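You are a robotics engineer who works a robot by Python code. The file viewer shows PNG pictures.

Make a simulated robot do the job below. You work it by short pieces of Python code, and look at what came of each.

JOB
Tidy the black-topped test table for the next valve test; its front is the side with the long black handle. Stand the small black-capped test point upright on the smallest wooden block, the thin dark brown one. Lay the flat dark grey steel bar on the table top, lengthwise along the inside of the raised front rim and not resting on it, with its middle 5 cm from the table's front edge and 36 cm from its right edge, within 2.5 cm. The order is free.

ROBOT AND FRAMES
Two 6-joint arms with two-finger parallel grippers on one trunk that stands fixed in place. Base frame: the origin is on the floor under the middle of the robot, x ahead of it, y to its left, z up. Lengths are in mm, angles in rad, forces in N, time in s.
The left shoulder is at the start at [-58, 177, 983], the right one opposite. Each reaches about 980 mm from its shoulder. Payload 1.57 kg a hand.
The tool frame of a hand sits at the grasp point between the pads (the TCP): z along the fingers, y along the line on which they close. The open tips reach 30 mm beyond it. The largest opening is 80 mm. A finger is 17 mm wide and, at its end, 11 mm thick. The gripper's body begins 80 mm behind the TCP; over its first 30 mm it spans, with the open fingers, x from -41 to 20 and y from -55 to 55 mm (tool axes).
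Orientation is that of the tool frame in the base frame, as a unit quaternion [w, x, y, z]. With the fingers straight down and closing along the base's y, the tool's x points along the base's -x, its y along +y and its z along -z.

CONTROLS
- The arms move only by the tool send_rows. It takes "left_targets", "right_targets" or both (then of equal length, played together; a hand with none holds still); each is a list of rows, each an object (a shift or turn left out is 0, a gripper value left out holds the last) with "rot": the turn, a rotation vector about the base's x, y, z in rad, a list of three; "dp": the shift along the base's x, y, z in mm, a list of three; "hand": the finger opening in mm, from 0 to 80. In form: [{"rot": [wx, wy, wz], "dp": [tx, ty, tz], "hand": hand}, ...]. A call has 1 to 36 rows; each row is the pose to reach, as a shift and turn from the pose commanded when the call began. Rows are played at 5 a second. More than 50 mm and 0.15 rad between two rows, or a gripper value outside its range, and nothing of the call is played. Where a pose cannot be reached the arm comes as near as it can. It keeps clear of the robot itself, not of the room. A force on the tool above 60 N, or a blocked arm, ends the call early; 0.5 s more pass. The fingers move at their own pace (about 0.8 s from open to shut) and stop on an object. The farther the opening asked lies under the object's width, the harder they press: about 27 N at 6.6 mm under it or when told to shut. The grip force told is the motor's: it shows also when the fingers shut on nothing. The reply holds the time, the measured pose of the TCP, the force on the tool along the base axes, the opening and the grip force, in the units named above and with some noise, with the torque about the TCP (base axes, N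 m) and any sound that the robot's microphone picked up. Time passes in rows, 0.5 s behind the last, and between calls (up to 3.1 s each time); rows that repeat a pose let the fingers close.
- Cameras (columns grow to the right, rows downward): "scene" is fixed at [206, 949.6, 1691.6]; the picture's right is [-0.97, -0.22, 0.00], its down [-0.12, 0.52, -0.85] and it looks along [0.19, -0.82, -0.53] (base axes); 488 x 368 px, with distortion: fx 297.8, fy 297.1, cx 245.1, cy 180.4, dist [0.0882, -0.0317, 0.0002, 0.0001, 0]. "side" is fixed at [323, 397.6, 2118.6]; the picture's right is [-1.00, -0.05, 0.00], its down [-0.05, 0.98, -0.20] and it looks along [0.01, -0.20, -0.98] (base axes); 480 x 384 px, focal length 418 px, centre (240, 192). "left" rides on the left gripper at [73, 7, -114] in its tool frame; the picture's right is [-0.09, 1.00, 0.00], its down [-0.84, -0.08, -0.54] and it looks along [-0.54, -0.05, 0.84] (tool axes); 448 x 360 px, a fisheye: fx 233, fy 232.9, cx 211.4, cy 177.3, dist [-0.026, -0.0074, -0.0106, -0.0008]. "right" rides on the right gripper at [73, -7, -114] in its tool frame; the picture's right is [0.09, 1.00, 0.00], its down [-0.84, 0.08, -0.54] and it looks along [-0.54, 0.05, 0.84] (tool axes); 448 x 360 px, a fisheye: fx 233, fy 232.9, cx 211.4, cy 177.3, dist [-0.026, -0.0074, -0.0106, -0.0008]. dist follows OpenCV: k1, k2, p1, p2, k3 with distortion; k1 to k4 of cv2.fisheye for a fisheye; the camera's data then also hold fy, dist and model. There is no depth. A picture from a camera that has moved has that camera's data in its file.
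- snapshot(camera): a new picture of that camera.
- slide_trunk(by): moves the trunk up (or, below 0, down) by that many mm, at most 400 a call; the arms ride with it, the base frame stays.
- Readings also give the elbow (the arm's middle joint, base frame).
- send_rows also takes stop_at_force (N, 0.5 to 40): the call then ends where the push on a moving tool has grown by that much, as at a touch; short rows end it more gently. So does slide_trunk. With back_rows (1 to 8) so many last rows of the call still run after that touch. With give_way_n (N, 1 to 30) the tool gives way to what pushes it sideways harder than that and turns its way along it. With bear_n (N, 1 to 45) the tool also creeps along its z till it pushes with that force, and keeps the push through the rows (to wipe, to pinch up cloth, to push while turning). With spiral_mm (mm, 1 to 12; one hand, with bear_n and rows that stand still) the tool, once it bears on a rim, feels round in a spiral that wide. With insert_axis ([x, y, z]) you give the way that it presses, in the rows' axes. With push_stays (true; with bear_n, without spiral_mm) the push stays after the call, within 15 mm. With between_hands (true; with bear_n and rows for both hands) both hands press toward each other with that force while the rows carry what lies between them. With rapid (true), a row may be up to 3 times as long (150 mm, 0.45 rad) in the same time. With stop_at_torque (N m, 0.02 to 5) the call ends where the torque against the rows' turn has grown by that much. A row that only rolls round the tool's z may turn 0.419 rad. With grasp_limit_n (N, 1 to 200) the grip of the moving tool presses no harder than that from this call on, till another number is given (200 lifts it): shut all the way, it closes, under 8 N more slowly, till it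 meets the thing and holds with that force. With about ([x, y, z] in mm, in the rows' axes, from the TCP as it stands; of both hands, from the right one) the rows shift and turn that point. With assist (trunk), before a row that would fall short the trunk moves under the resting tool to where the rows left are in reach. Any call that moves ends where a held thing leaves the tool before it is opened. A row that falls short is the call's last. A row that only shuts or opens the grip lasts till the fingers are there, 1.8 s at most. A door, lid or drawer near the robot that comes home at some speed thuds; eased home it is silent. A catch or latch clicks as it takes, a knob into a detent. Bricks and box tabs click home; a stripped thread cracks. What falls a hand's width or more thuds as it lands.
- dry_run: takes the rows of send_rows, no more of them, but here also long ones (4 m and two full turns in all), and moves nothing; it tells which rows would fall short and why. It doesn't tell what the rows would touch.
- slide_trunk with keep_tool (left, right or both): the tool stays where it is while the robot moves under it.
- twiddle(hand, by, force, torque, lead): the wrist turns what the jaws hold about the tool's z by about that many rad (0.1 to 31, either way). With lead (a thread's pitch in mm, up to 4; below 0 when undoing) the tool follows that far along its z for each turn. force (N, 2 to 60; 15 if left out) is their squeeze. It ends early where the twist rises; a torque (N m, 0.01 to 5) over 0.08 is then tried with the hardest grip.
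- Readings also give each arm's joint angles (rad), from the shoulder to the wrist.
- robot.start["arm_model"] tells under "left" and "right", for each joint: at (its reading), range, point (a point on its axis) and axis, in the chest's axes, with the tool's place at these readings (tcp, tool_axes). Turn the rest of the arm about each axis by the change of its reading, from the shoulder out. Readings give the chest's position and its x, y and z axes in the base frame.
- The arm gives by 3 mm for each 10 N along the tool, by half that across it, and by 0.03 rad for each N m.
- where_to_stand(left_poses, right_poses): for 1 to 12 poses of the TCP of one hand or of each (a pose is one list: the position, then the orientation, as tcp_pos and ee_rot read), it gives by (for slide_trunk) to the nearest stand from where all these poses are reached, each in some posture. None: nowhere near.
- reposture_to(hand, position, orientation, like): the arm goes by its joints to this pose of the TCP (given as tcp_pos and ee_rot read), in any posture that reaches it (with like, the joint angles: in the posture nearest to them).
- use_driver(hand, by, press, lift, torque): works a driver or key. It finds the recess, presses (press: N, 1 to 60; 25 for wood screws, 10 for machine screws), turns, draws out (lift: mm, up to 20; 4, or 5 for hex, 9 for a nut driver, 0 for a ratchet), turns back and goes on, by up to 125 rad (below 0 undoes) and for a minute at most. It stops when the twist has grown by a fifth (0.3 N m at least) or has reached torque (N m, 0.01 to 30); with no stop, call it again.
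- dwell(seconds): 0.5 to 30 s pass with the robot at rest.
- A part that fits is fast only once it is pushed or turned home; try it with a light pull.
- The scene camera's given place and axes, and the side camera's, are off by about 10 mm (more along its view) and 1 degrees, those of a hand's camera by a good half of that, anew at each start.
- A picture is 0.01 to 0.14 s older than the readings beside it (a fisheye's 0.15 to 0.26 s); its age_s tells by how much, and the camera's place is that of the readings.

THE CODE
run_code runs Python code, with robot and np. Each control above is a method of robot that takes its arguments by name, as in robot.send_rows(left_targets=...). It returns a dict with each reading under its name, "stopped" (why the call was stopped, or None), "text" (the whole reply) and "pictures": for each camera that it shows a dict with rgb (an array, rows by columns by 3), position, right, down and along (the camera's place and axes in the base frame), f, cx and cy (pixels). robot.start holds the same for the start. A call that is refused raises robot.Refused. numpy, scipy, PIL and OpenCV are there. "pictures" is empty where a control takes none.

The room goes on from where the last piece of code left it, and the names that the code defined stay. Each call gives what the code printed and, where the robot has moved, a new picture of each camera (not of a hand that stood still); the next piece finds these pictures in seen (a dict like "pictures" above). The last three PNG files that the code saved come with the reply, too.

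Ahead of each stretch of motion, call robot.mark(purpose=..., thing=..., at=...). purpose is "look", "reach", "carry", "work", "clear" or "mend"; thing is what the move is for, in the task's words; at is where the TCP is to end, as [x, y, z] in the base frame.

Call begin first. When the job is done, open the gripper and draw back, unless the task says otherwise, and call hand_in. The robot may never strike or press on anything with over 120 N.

Request:
begin()

```text
The code runs in /workdir/runs/start0.
time: 0.0
left_tcp_pos: [481.6, 175.9, 1179.9]
left_ee_rot: [0.001, 0.0, 1.0, 0.0]
left_contact_force: [0.4, 0.9, 0.4]
left_ft_torque: [0.02, -0.03, -0.01]
left_grip_width: 79.8
left_gripper_force: 0.1
left_joint angles: [0.0, 0.295, 0.0, 1.023, 0.0, 1.421, 0.0]
left_elbow: [92.4, 177.9, 1291.2]
right_tcp_pos: [483.9, -176.5, 1181.6]
right_ee_rot: [0.0, 0.0, 1.0, 0.001]
right_contact_force: [0.3, -0.2, 0.7]
right_ft_torque: [0.01, 0.01, -0.02]
right_grip_width: 79.9
right_gripper_force: 0.1
right_joint angles: [0.0, 0.304, 0.0, 1.018, 0.0, 1.421, 0.0]
right_elbow: [95.9, -178.8, 1289.1]
trunk travel left (down, up): [-266.0, 62.0]
chest position: [-87.3, -0.0, 987.1]
chest axes: [[0.9888, 0.0, -0.1492], [0.0, 1.0, 0.0], [0.1492, 0.0, 0.9888]]
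at 0 s; pictures: scene, right, left, side
```

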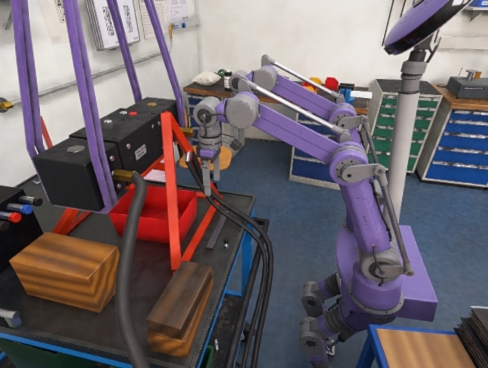

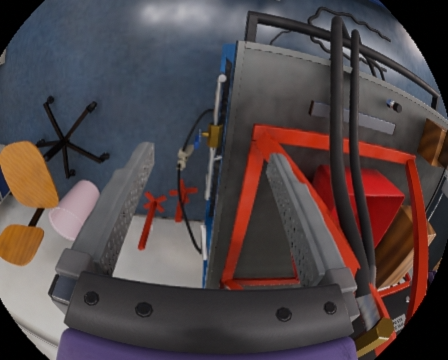

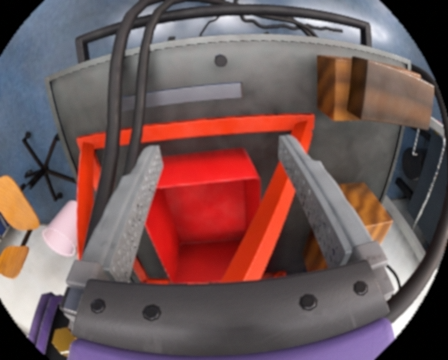

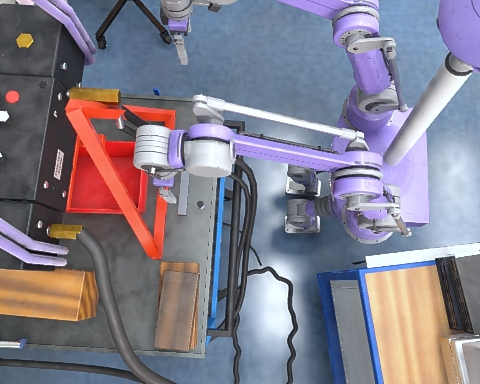

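```python
from PIL import Image
import cv2, json
print(robot.start.keys())
P=robot.start['pictures']
for k,p in P.items():
    print(k,{a:(b if a!='rgb' else b.shape) for a,b in p.items()})
print(robot.start['arm_model'])
def up(p,name,box=None,s=3):
    im=Image.fromarray(p['rgb'])
    if box: im=im.crop(box)
    im=im.resize((int(im.width*s),int(im.height*s)),Image.BICUBIC); im.save(name)
up(P['scene'],'scene.png');up(P['side'],'side.png');up(P['left'],'left.png')
```

```text
dict_keys(['stopped', 'text', 'time', 'left_tcp_pos', 'left_ee_rot', 'left_contact_force', 'left_ft_torque', 'left_grip_width', 'left_gripper_force', 'left_joint angles', 'left_elbow', 'right_tcp_pos', 'right_ee_rot', 'right_contact_force', 'right_ft_torque', 'right_grip_width', 'right_gripper_force', 'right_joint angles', 'right_elbow', 'trunk travel left (down, up)', 'chest position', 'chest axes', 'pictures', 'arm_model'])
scene {'position': array([ 206. ,  949.6, 1691.6]), 'right': array([-0.9745, -0.2244,  0.    ]), 'down': array([-0.1196,  0.5194, -0.8461]), 'along': array([ 0.1898, -0.8246, -0.533 ]), 'f': 297.8, 'cx': 245.1, 'cy': 180.4, 'fy': 297.1, 'dist': array([ 0.0882, -0.0317,  0.0002,  0.0001,  0.    ]), 'model': 'radial', 'age_s': 0.013, 'rgb': (368, 488, 3)}
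right {'position': array([ 410. , -184.1, 1294.5]), 'right': array([-9.250e-02,  9.958e-01, -4.000e-04]), 'down': array([0.8373, 0.078 , 0.5411]), 'along': array([ 0.5388,  0.0497, -0.841 ]), 'f': 233.0, 'cx': 211.4, 'cy': 177.3, 'fy': 232.9, 'dist': array([-0.026 , -0.0074, -0.0106, -0.0008]), 'model': 'fisheye', 'age_s': 0.196, 'rgb': (360, 448, 3)}
left {'position': array([ 409.8,  182.7, 1295.9]), 'right': array([ 9.310e-02,  9.956e-01, -6.000e-04]), 'down': array([ 0.8366, -0.078 ,  0.5422]), 'along': array([ 0.5399, -0.051 , -0.8402]), 'f': 233.0, 'cx': 211.4, 'cy': 177.3, 'fy': 232.9, 'dist': array([-0.026 , -0.0074, -0.0106, -0.0008]), 'model': 'fisheye', 'age_s': 0.21, 'rgb': (360, 448, 3)}
side {'position': array([ 323. ,  397.6, 2118.6]), 'right': array([-0.9988, -0.0489,  0.    ]), 'down': array([-0.0479,  0.9784, -0.2011]), 'along': array([ 0.0098, -0.2008, -0.9796]), 'f': 418.5, 'cx': 240.0, 'cy': 192.0, 'age_s': 0.039, 'rgb': (384, 480, 3)}
{'left': {'at': [0.00035, 0.29479, 0.0, 1.02241, 0.0007, 1.42017, -0.0007], 'range': [[-2.25147, 2.25147], [-0.90757, 1.46608], [0.0, 0.0], [0.48869, 2.9147], [-2.86234, 2.86234], [-2.00713, 2.00713], [-3.00197, 3.00197]], 'point': [[30.0, 176.6, -161.9], [30.0, 176.6, 0.0], [59.9, 176.6, 98.5], [129.7, 176.6, 328.4], [400.1, 176.7, 493.6], [500.1, 176.7, 493.6], [509.8, 176.7, 429.3]], 'axis': [[0.0, 0.0, 1.0], [0.0, 0.0, 0.0], [0.0, 0.0, 0.0], [0.0, 0.0, 0.0], [-1.0, -0.0003, 0.0], [-0.0003, 1.0, -0.0007], [-0.1501, 0.0006, 0.9887]], 'slides': [False, False, False, False, False, False, False], 'tcp': [533.1, 176.6, 276.0], 'tool_axes': [[-0.9887, 0.0003, -0.1501], [0.0004, 1.0, -0.0005], [0.1501, -0.0006, -0.9887]]}, 'right': {'at': [0.0, 0.30334, 0.0, 1.01788, 0.0, 1.4207, 0.0], 'range': [[-2.25147, 2.25147], [-0.90757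, 1.46608], [0.0, 0.0], [0.48869, 2.9147], [-2.86234, 2.86234], [-2.00713, 2.00713], [-3.00197, 3.00197]], 'point': [[30.0, -176.6, -161.9], [30.0, -176.6, 0.0], [60.8, -176.6, 98.3], [132.5, -176.6, 327.5], [402.1, -176.6, 493.9], [502.1, -176.6, 493.9], [511.8, -176.6, 429.7]], 'axis': [[0.0, 0.0, -1.0], [0.0, 0.0, 0.0], [0.0, 0.0, 0.0], [0.0, 0.0, 0.0], [1.0, -0.0001, 0.0], [0.0001, 1.0, -0.0001], [0.1495, -0.0001, -0.9888]], 'slides': [False, False, False, False, False, False, False], 'tcp': [535.0, -176.6, 276.4], 'tool_axes': [[-0.9888, 0.0, -0.1495], [0.0001, 1.0, -0.0001], [0.1495, -0.0001, -0.9888]]}}
at 0 s; pictures: scene.png, side.png, left.png
```

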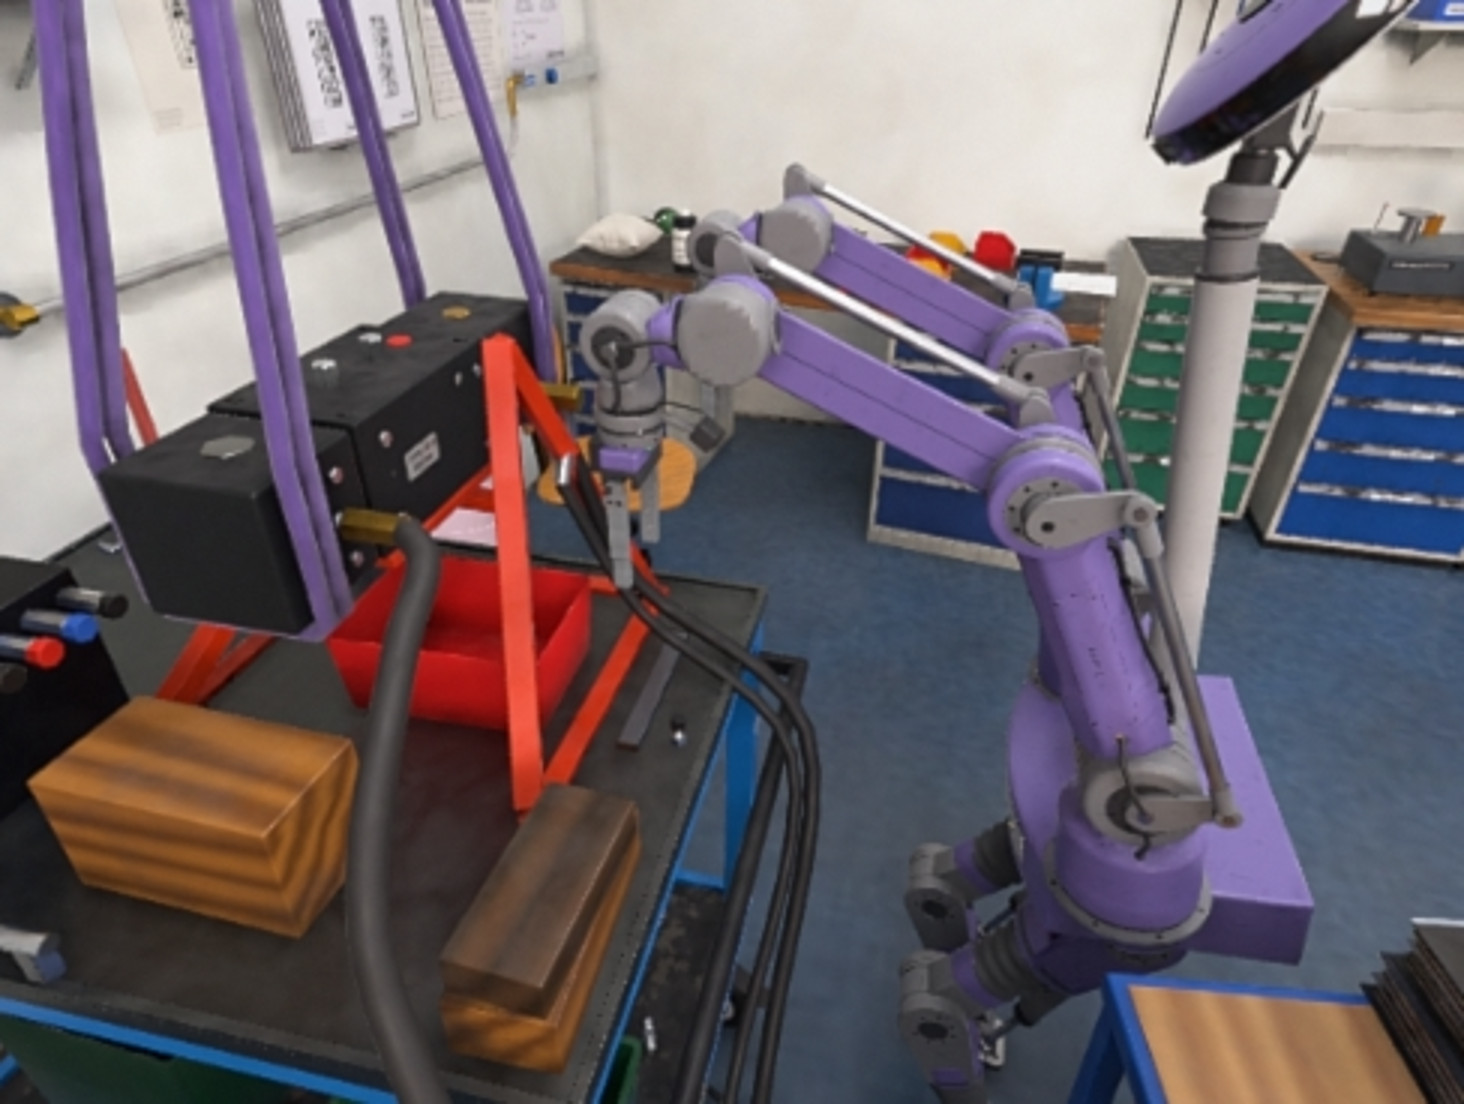

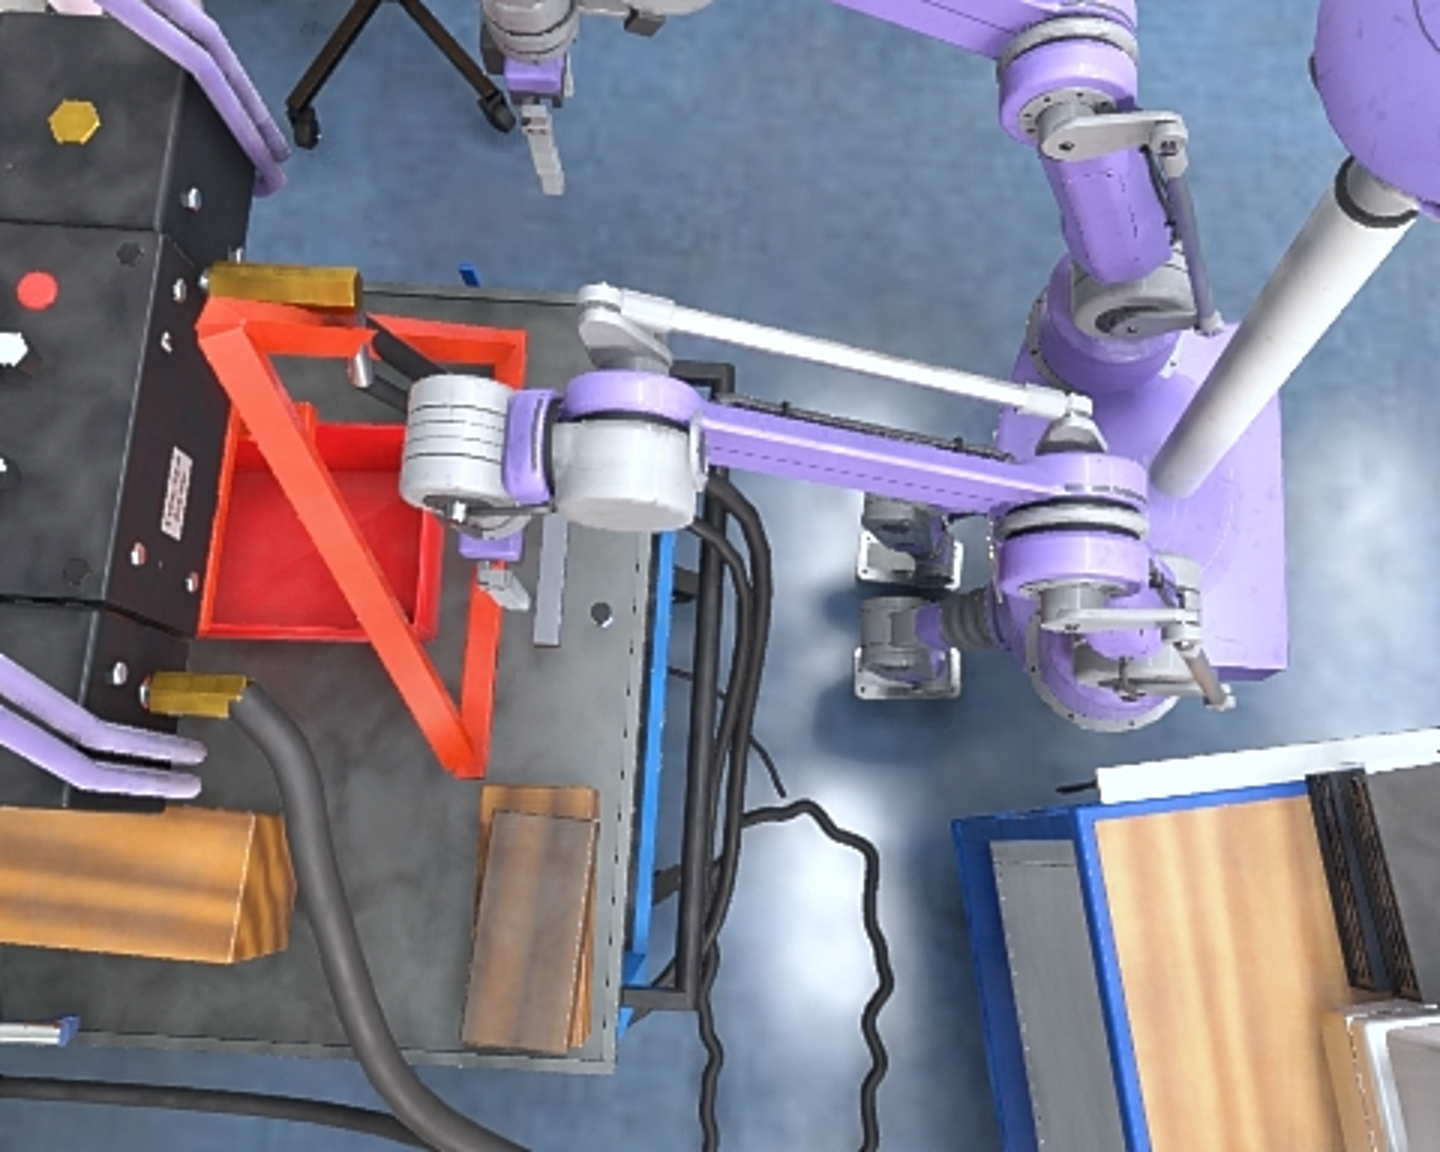

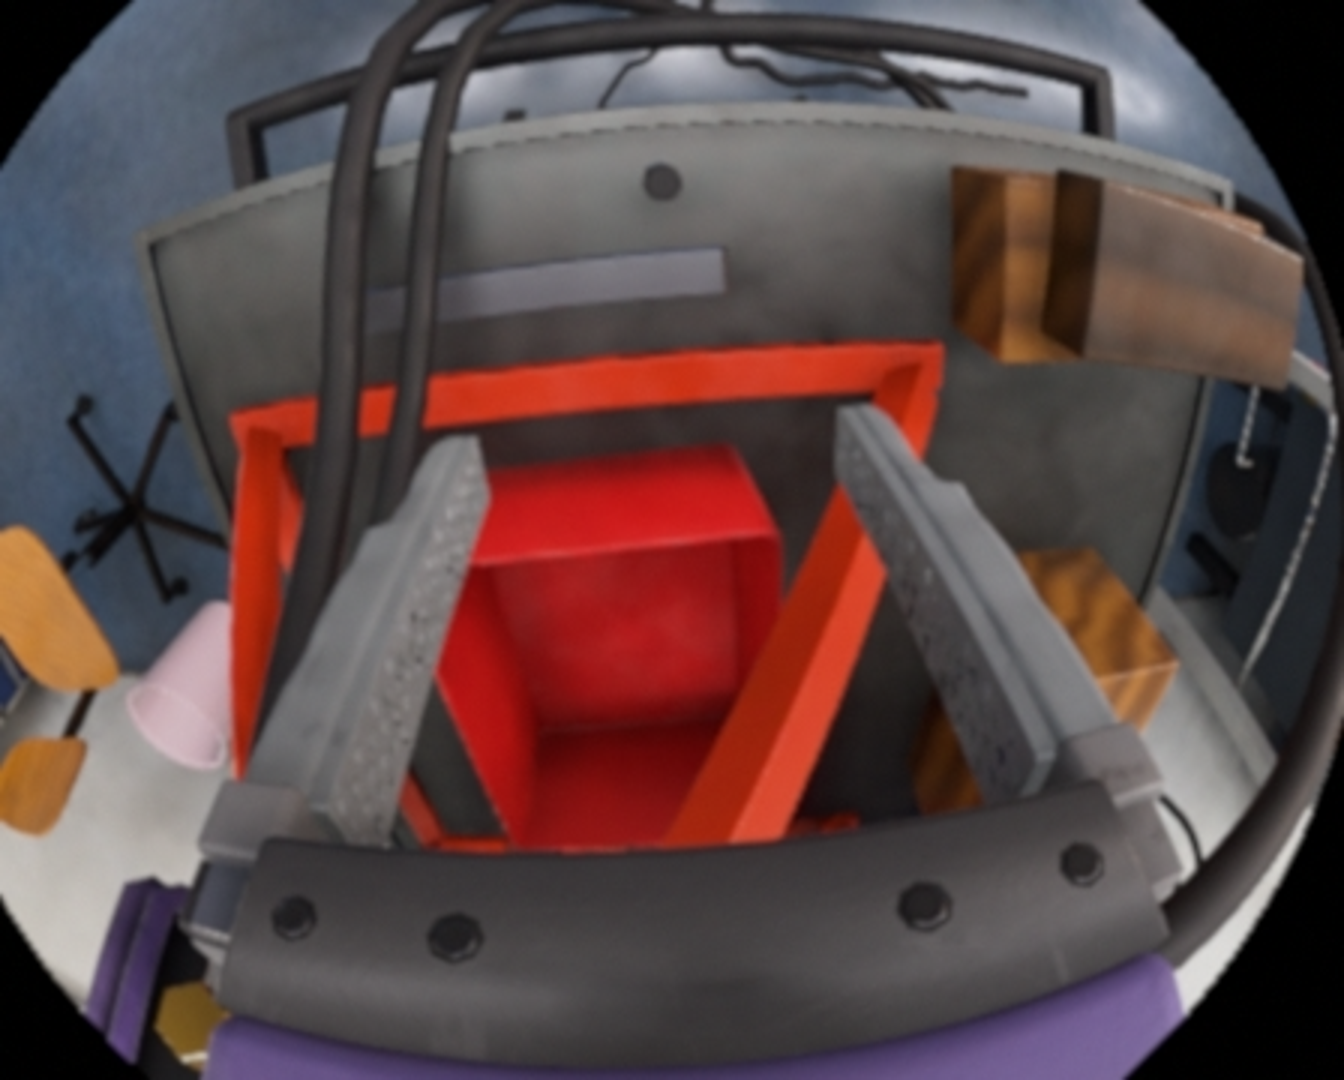

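```python
def avg(cam,n=6):
    ps=[robot.snapshot(camera=cam)['pictures'][cam] for i in range(n)]
    p=dict(ps[-1]); p['rgb']=np.mean([q['rgb'].astype(float) for q in ps],0).round().astype(np.uint8)
    for k in ['position','right','down','along']:
        p[k]=np.mean([q[k] for q in ps],0)
    return p
A={c:avg(c) for c in ['scene','side','left','right']}
up(A['right'],'right.png',s=3)
up(A['scene'],'scene.png',(130,140,290,368),6)
up(A['right'],'right2.png',(224,0,448,200),6)
```

```text
at 0 s; pictures: right.png, scene.png, right2.png
```

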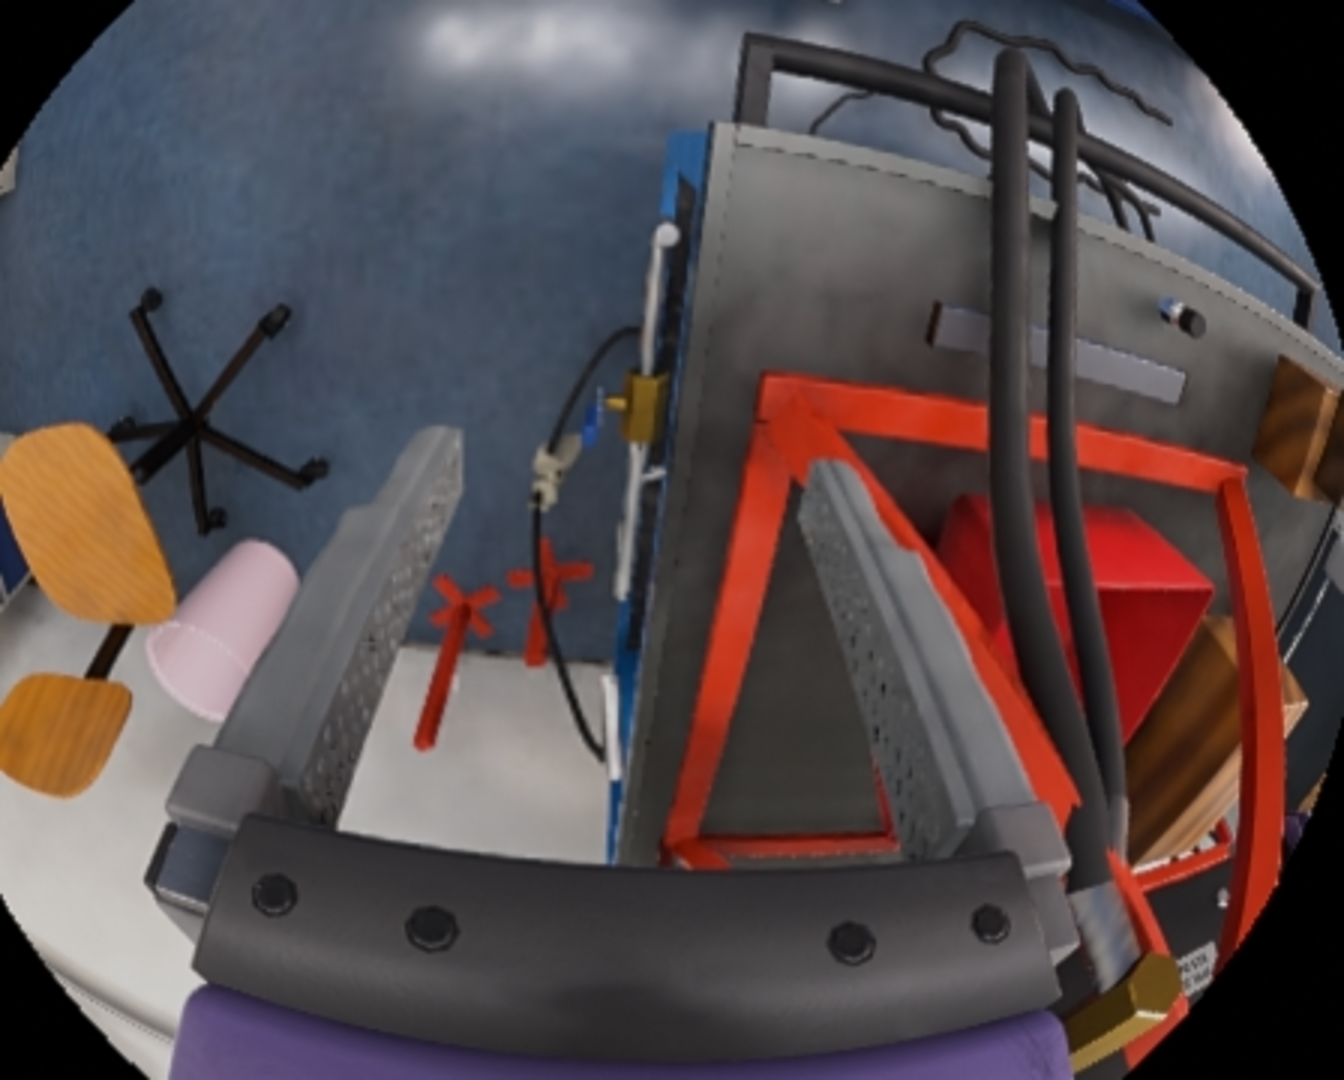

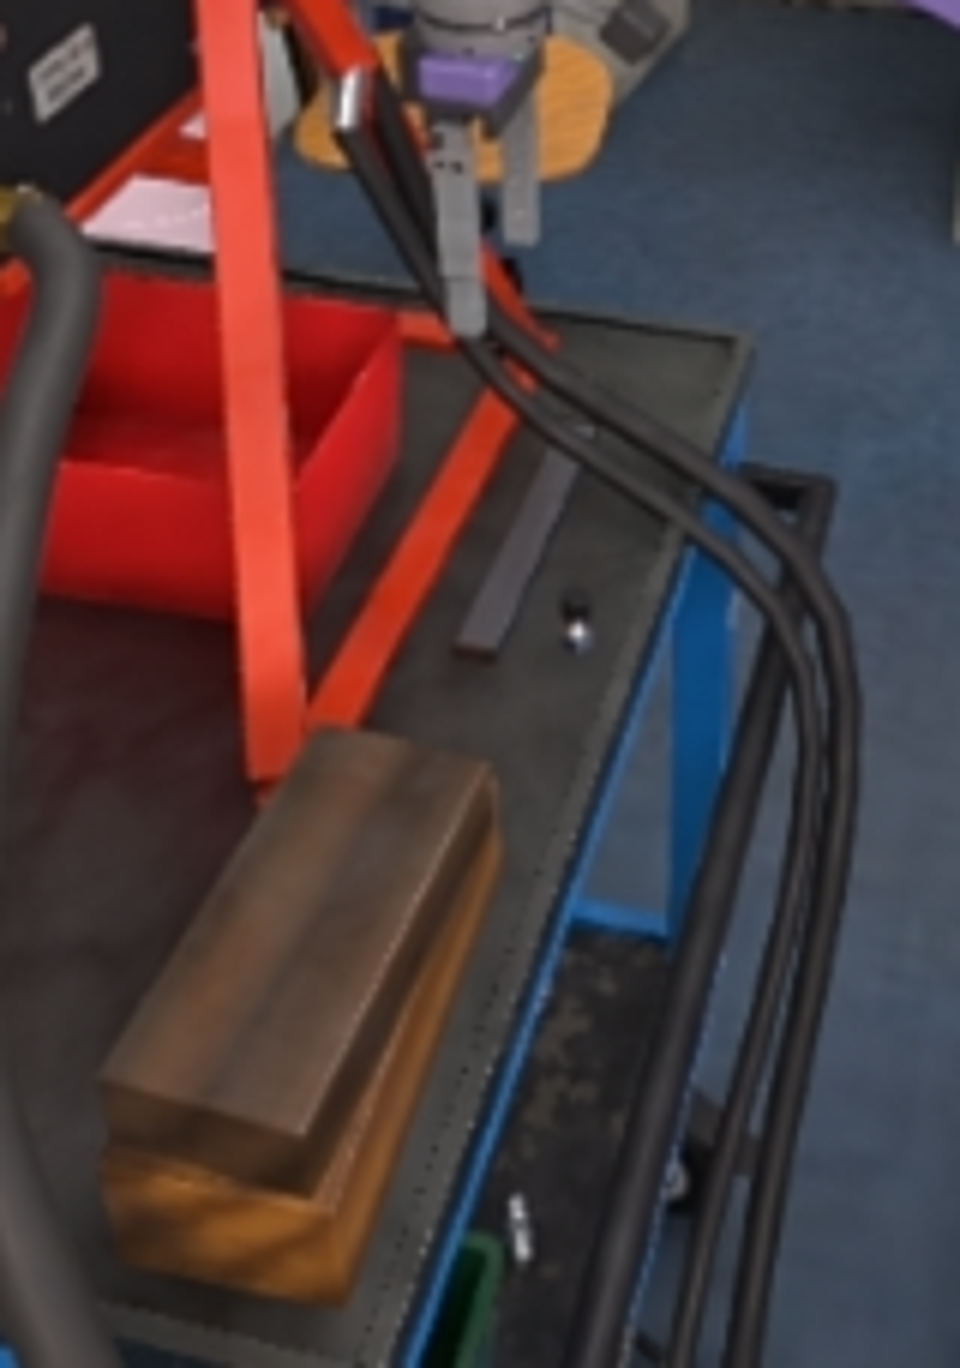

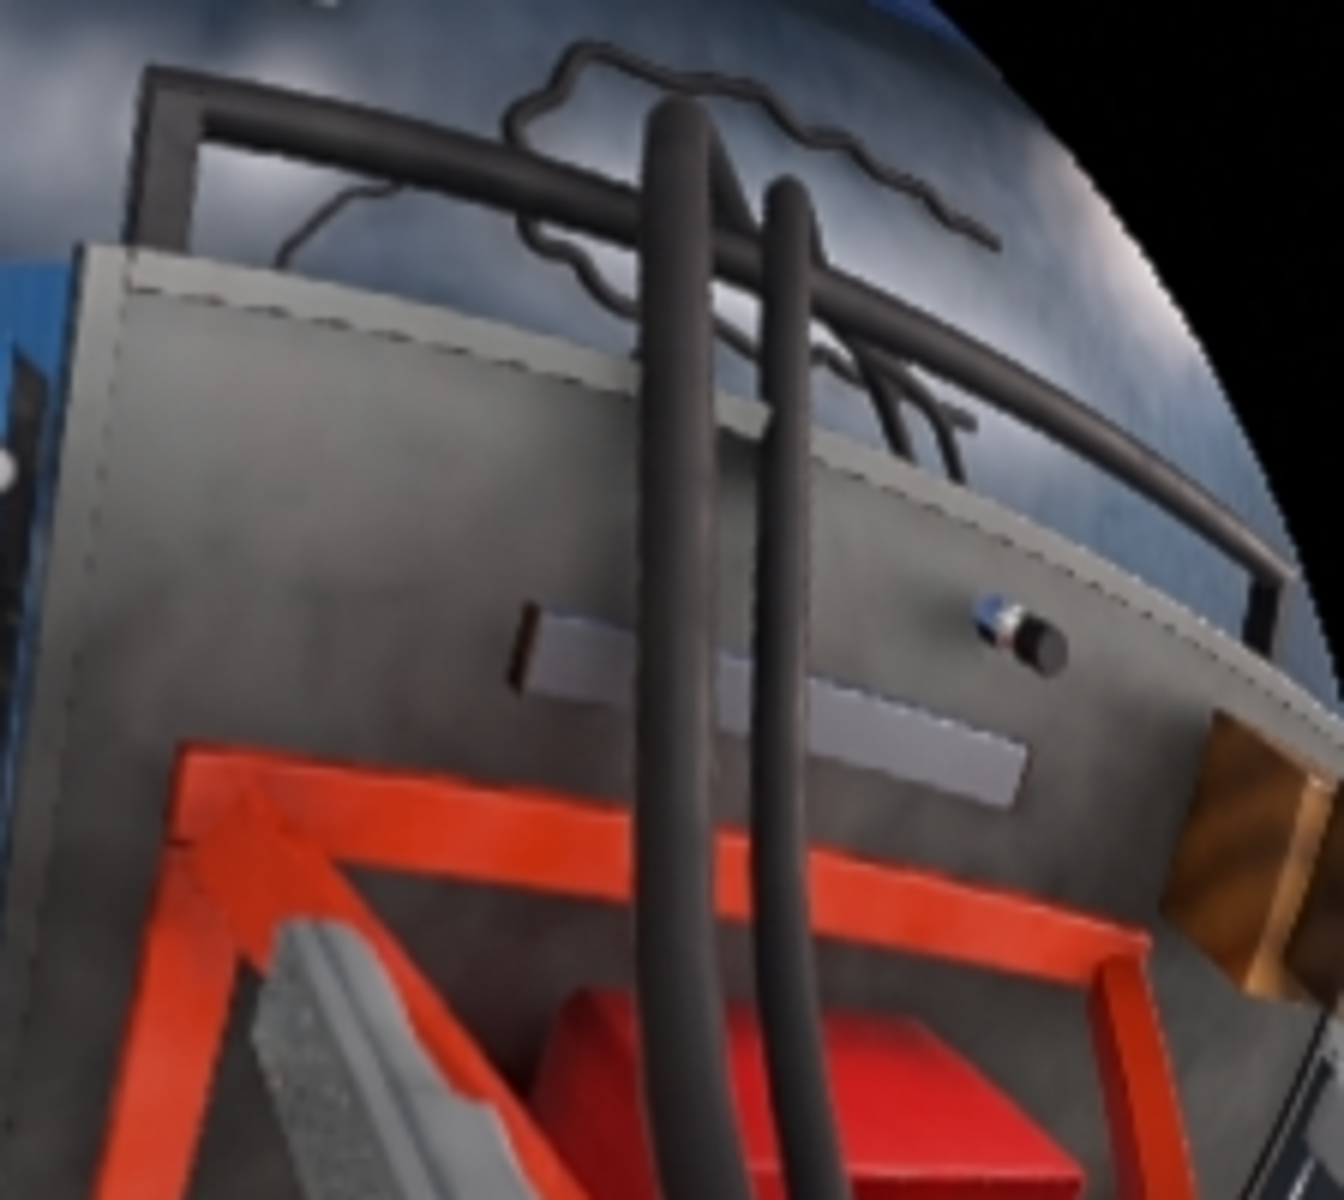

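```python
from PIL import ImageDraw
from scipy.spatial.transform import Rotation as Rot
def Rm(p): return np.array([p['right'],p['down'],p['along']]).T
def proj(p,X):
    X=np.atleast_2d(np.array(X,float)); c=(X-p['position'])@Rm(p)
    fx=p['f'];fy=p.get('fy',fx);m=p.get('model')
    if m=='fisheye':
        r=np.hypot(c[:,0],c[:,1]);th=np.arctan2(r,c[:,2]);k=p['dist']
        td=th*(1+k[0]*th**2+k[1]*th**4+k[2]*th**6+k[3]*th**8)
        x=c[:,0]/np.maximum(r,1e-9)*td;y=c[:,1]/np.maximum(r,1e-9)*td
    else:
        x=c[:,0]/c[:,2];y=c[:,1]/c[:,2]
        if m=='radial':
            k1,k2,p1,p2,k3=p['dist'];r2=x*x+y*y;g=1+k1*r2+k2*r2**2+k3*r2**3
            x,y=x*g+2*p1*x*y+p2*(r2+2*x*x),y*g+p1*(r2+2*y*y)+2*p2*x*y
    return np.c_[fx*x+p['cx'],fy*y+p['cy']]
def ray(p,uv):
    fx=p['f'];fy=p.get('fy',fx);m=p.get('model')
    x=(uv[0]-p['cx'])/fx;y=(uv[1]-p['cy'])/fy
    if m=='fisheye':
        td=np.hypot(x,y);k=p['dist'];th=td
        for i in range(50): th=td/(1+k[0]*th**2+k[1]*th**4+k[2]*th**6+k[3]*th**8)
        d=np.array([x/td*np.sin(th),y/td*np.sin(th),np.cos(th)])
    else:
        if m=='radial':
            K=np.array([[fx,0,p['cx']],[0,fy,p['cy']],[0,0,1]])
            x,y=cv2.undistortPoints(np.array([[uv]],float),K,np.array(p['dist']))[0,0]
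        d=np.array([x,y,1])
    d=Rm(p)@d; return d/np.linalg.norm(d)
def onz(p,uv,z):
    d=ray(p,uv);return p['position']+d*(z-p['position'][2])/d[2]
def tri(obs):
    M=np.zeros((3,3));b=np.zeros(3)
    for p,uv in obs:
        d=ray(p,uv);Q=np.eye(3)-np.outer(d,d);M+=Q;b+=Q@p['position']
    X=np.linalg.solve(M,b)
    return X,[np.round(proj(p,X)[0]-uv,1) for p,uv in obs]
def grid(p,name,box,s=8,step=10,gam=1.0,pts=None):
    a=(255*(p['rgb']/255.)**gam).astype(np.uint8)
    im=Image.fromarray(a).crop(box);im=im.resize((im.width*s,im.height*s),Image.BICUBIC)
    d=ImageDraw.Draw(im)
    if step:
      for u in range((box[0]//step+1)*step,box[2],step):
        x=(u-box[0]+.5)*s;d.text((x-8,0),str(u),fill=(255,255,0))
        for v in range((box[1]//step+1)*step,box[3],step):
            y=(v-box[1]+.5)*s;d.line([x-2,y,x+2,y],fill=(0,255,0));d.line([x,y-2,x,y+2],fill=(0,255,0))
      for v in range((box[1]//step+1)*step,box[3],step):
        d.text((0,(v-box[1]+.5)*s-5),str(v),fill=(255,255,0))
    if pts is not None:
        for u,v in pts:
            x=(u-box[0]+.5)*s;y=(v-box[1]+.5)*s;d.ellipse([x-1.5,y-1.5,x+1.5,y+1.5],fill=(0,255,255))
    im.save(name)
np.set_printoptions(precision=2,suppress=True,linewidth=160)
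grid(A['side'],'a.png',(120,85,260,245),8)
grid(A['side'],'b.png',(120,225,260,375),8)
grid(A['scene'],'c.png',(135,180,275,368),7,gam=.7)
```

```text
at 0 s; pictures: a.png, b.png, c.png
```

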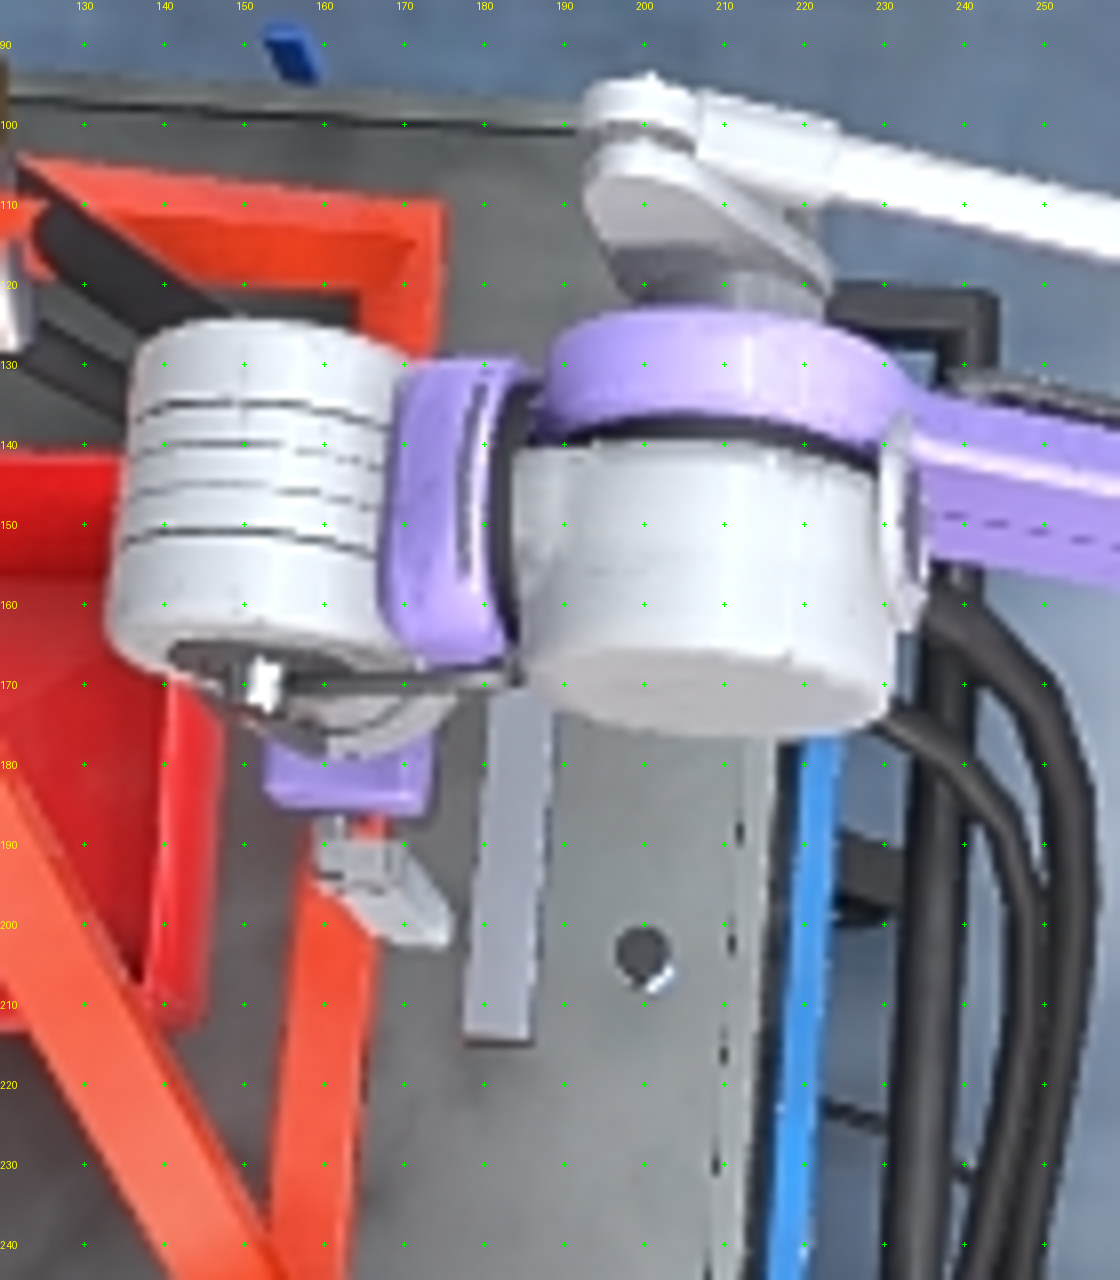

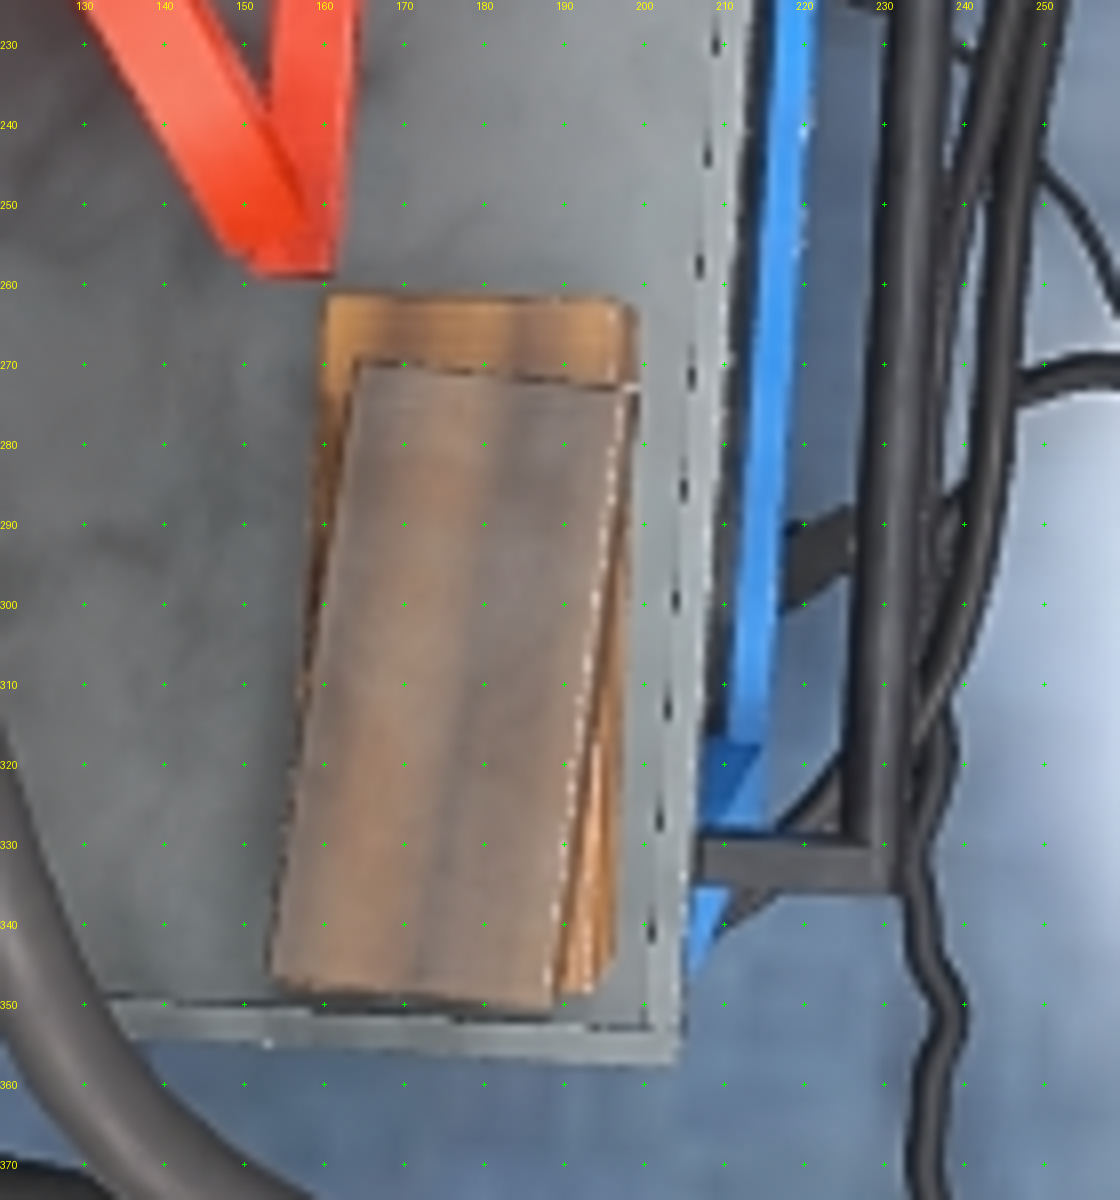

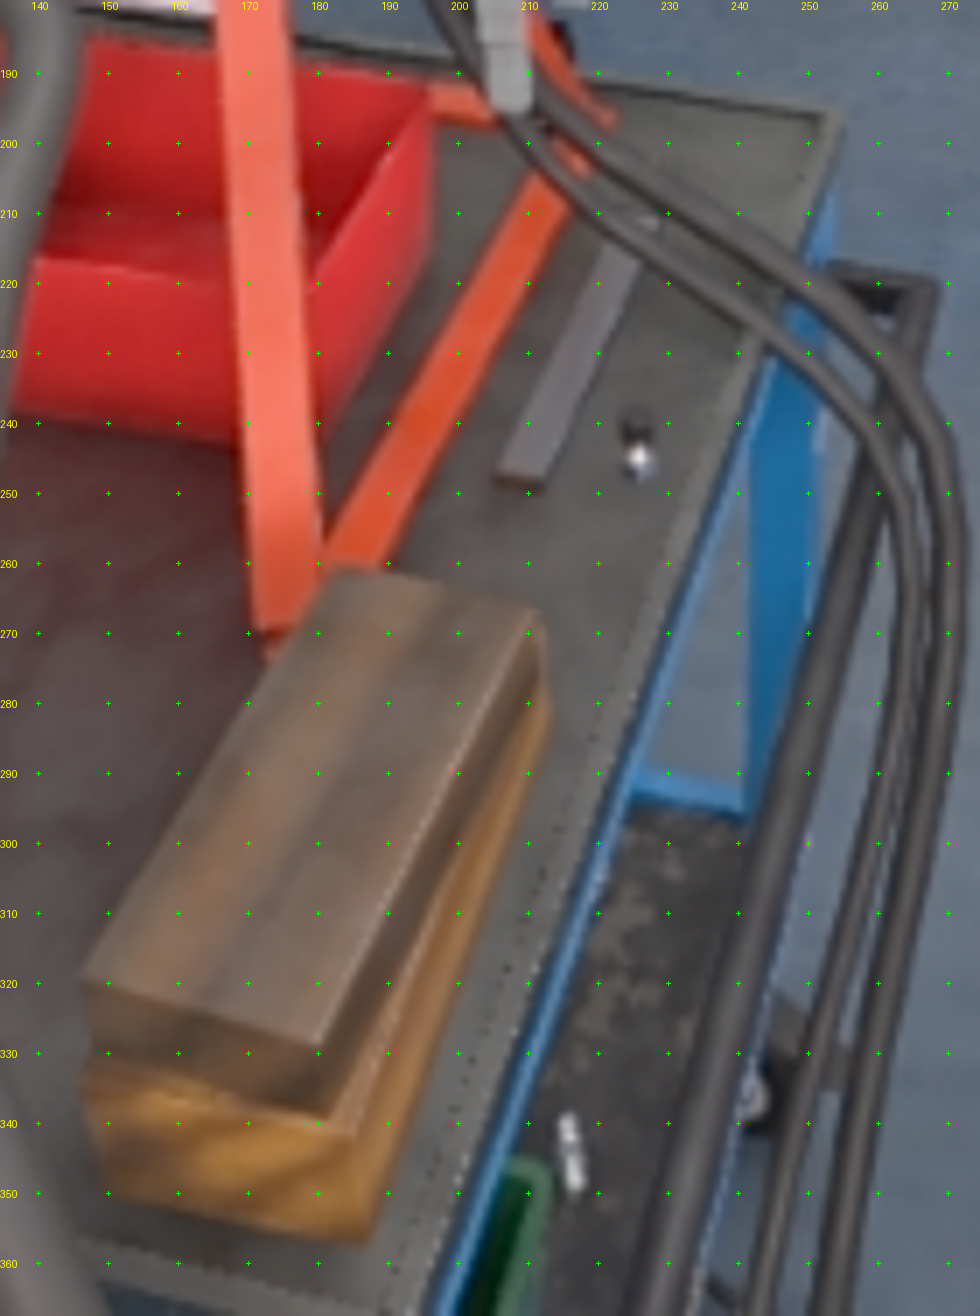

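```python
grid(A['left'],'a.png',(35,0,255,160),6,gam=.8)
grid(A['left'],'b.png',(270,0,448,160),7,gam=.8)
grid(A['right'],'c.png',(225,0,448,180),6,gam=.8)
```

```text
at 0 s; pictures: a.png, b.png, c.png
```

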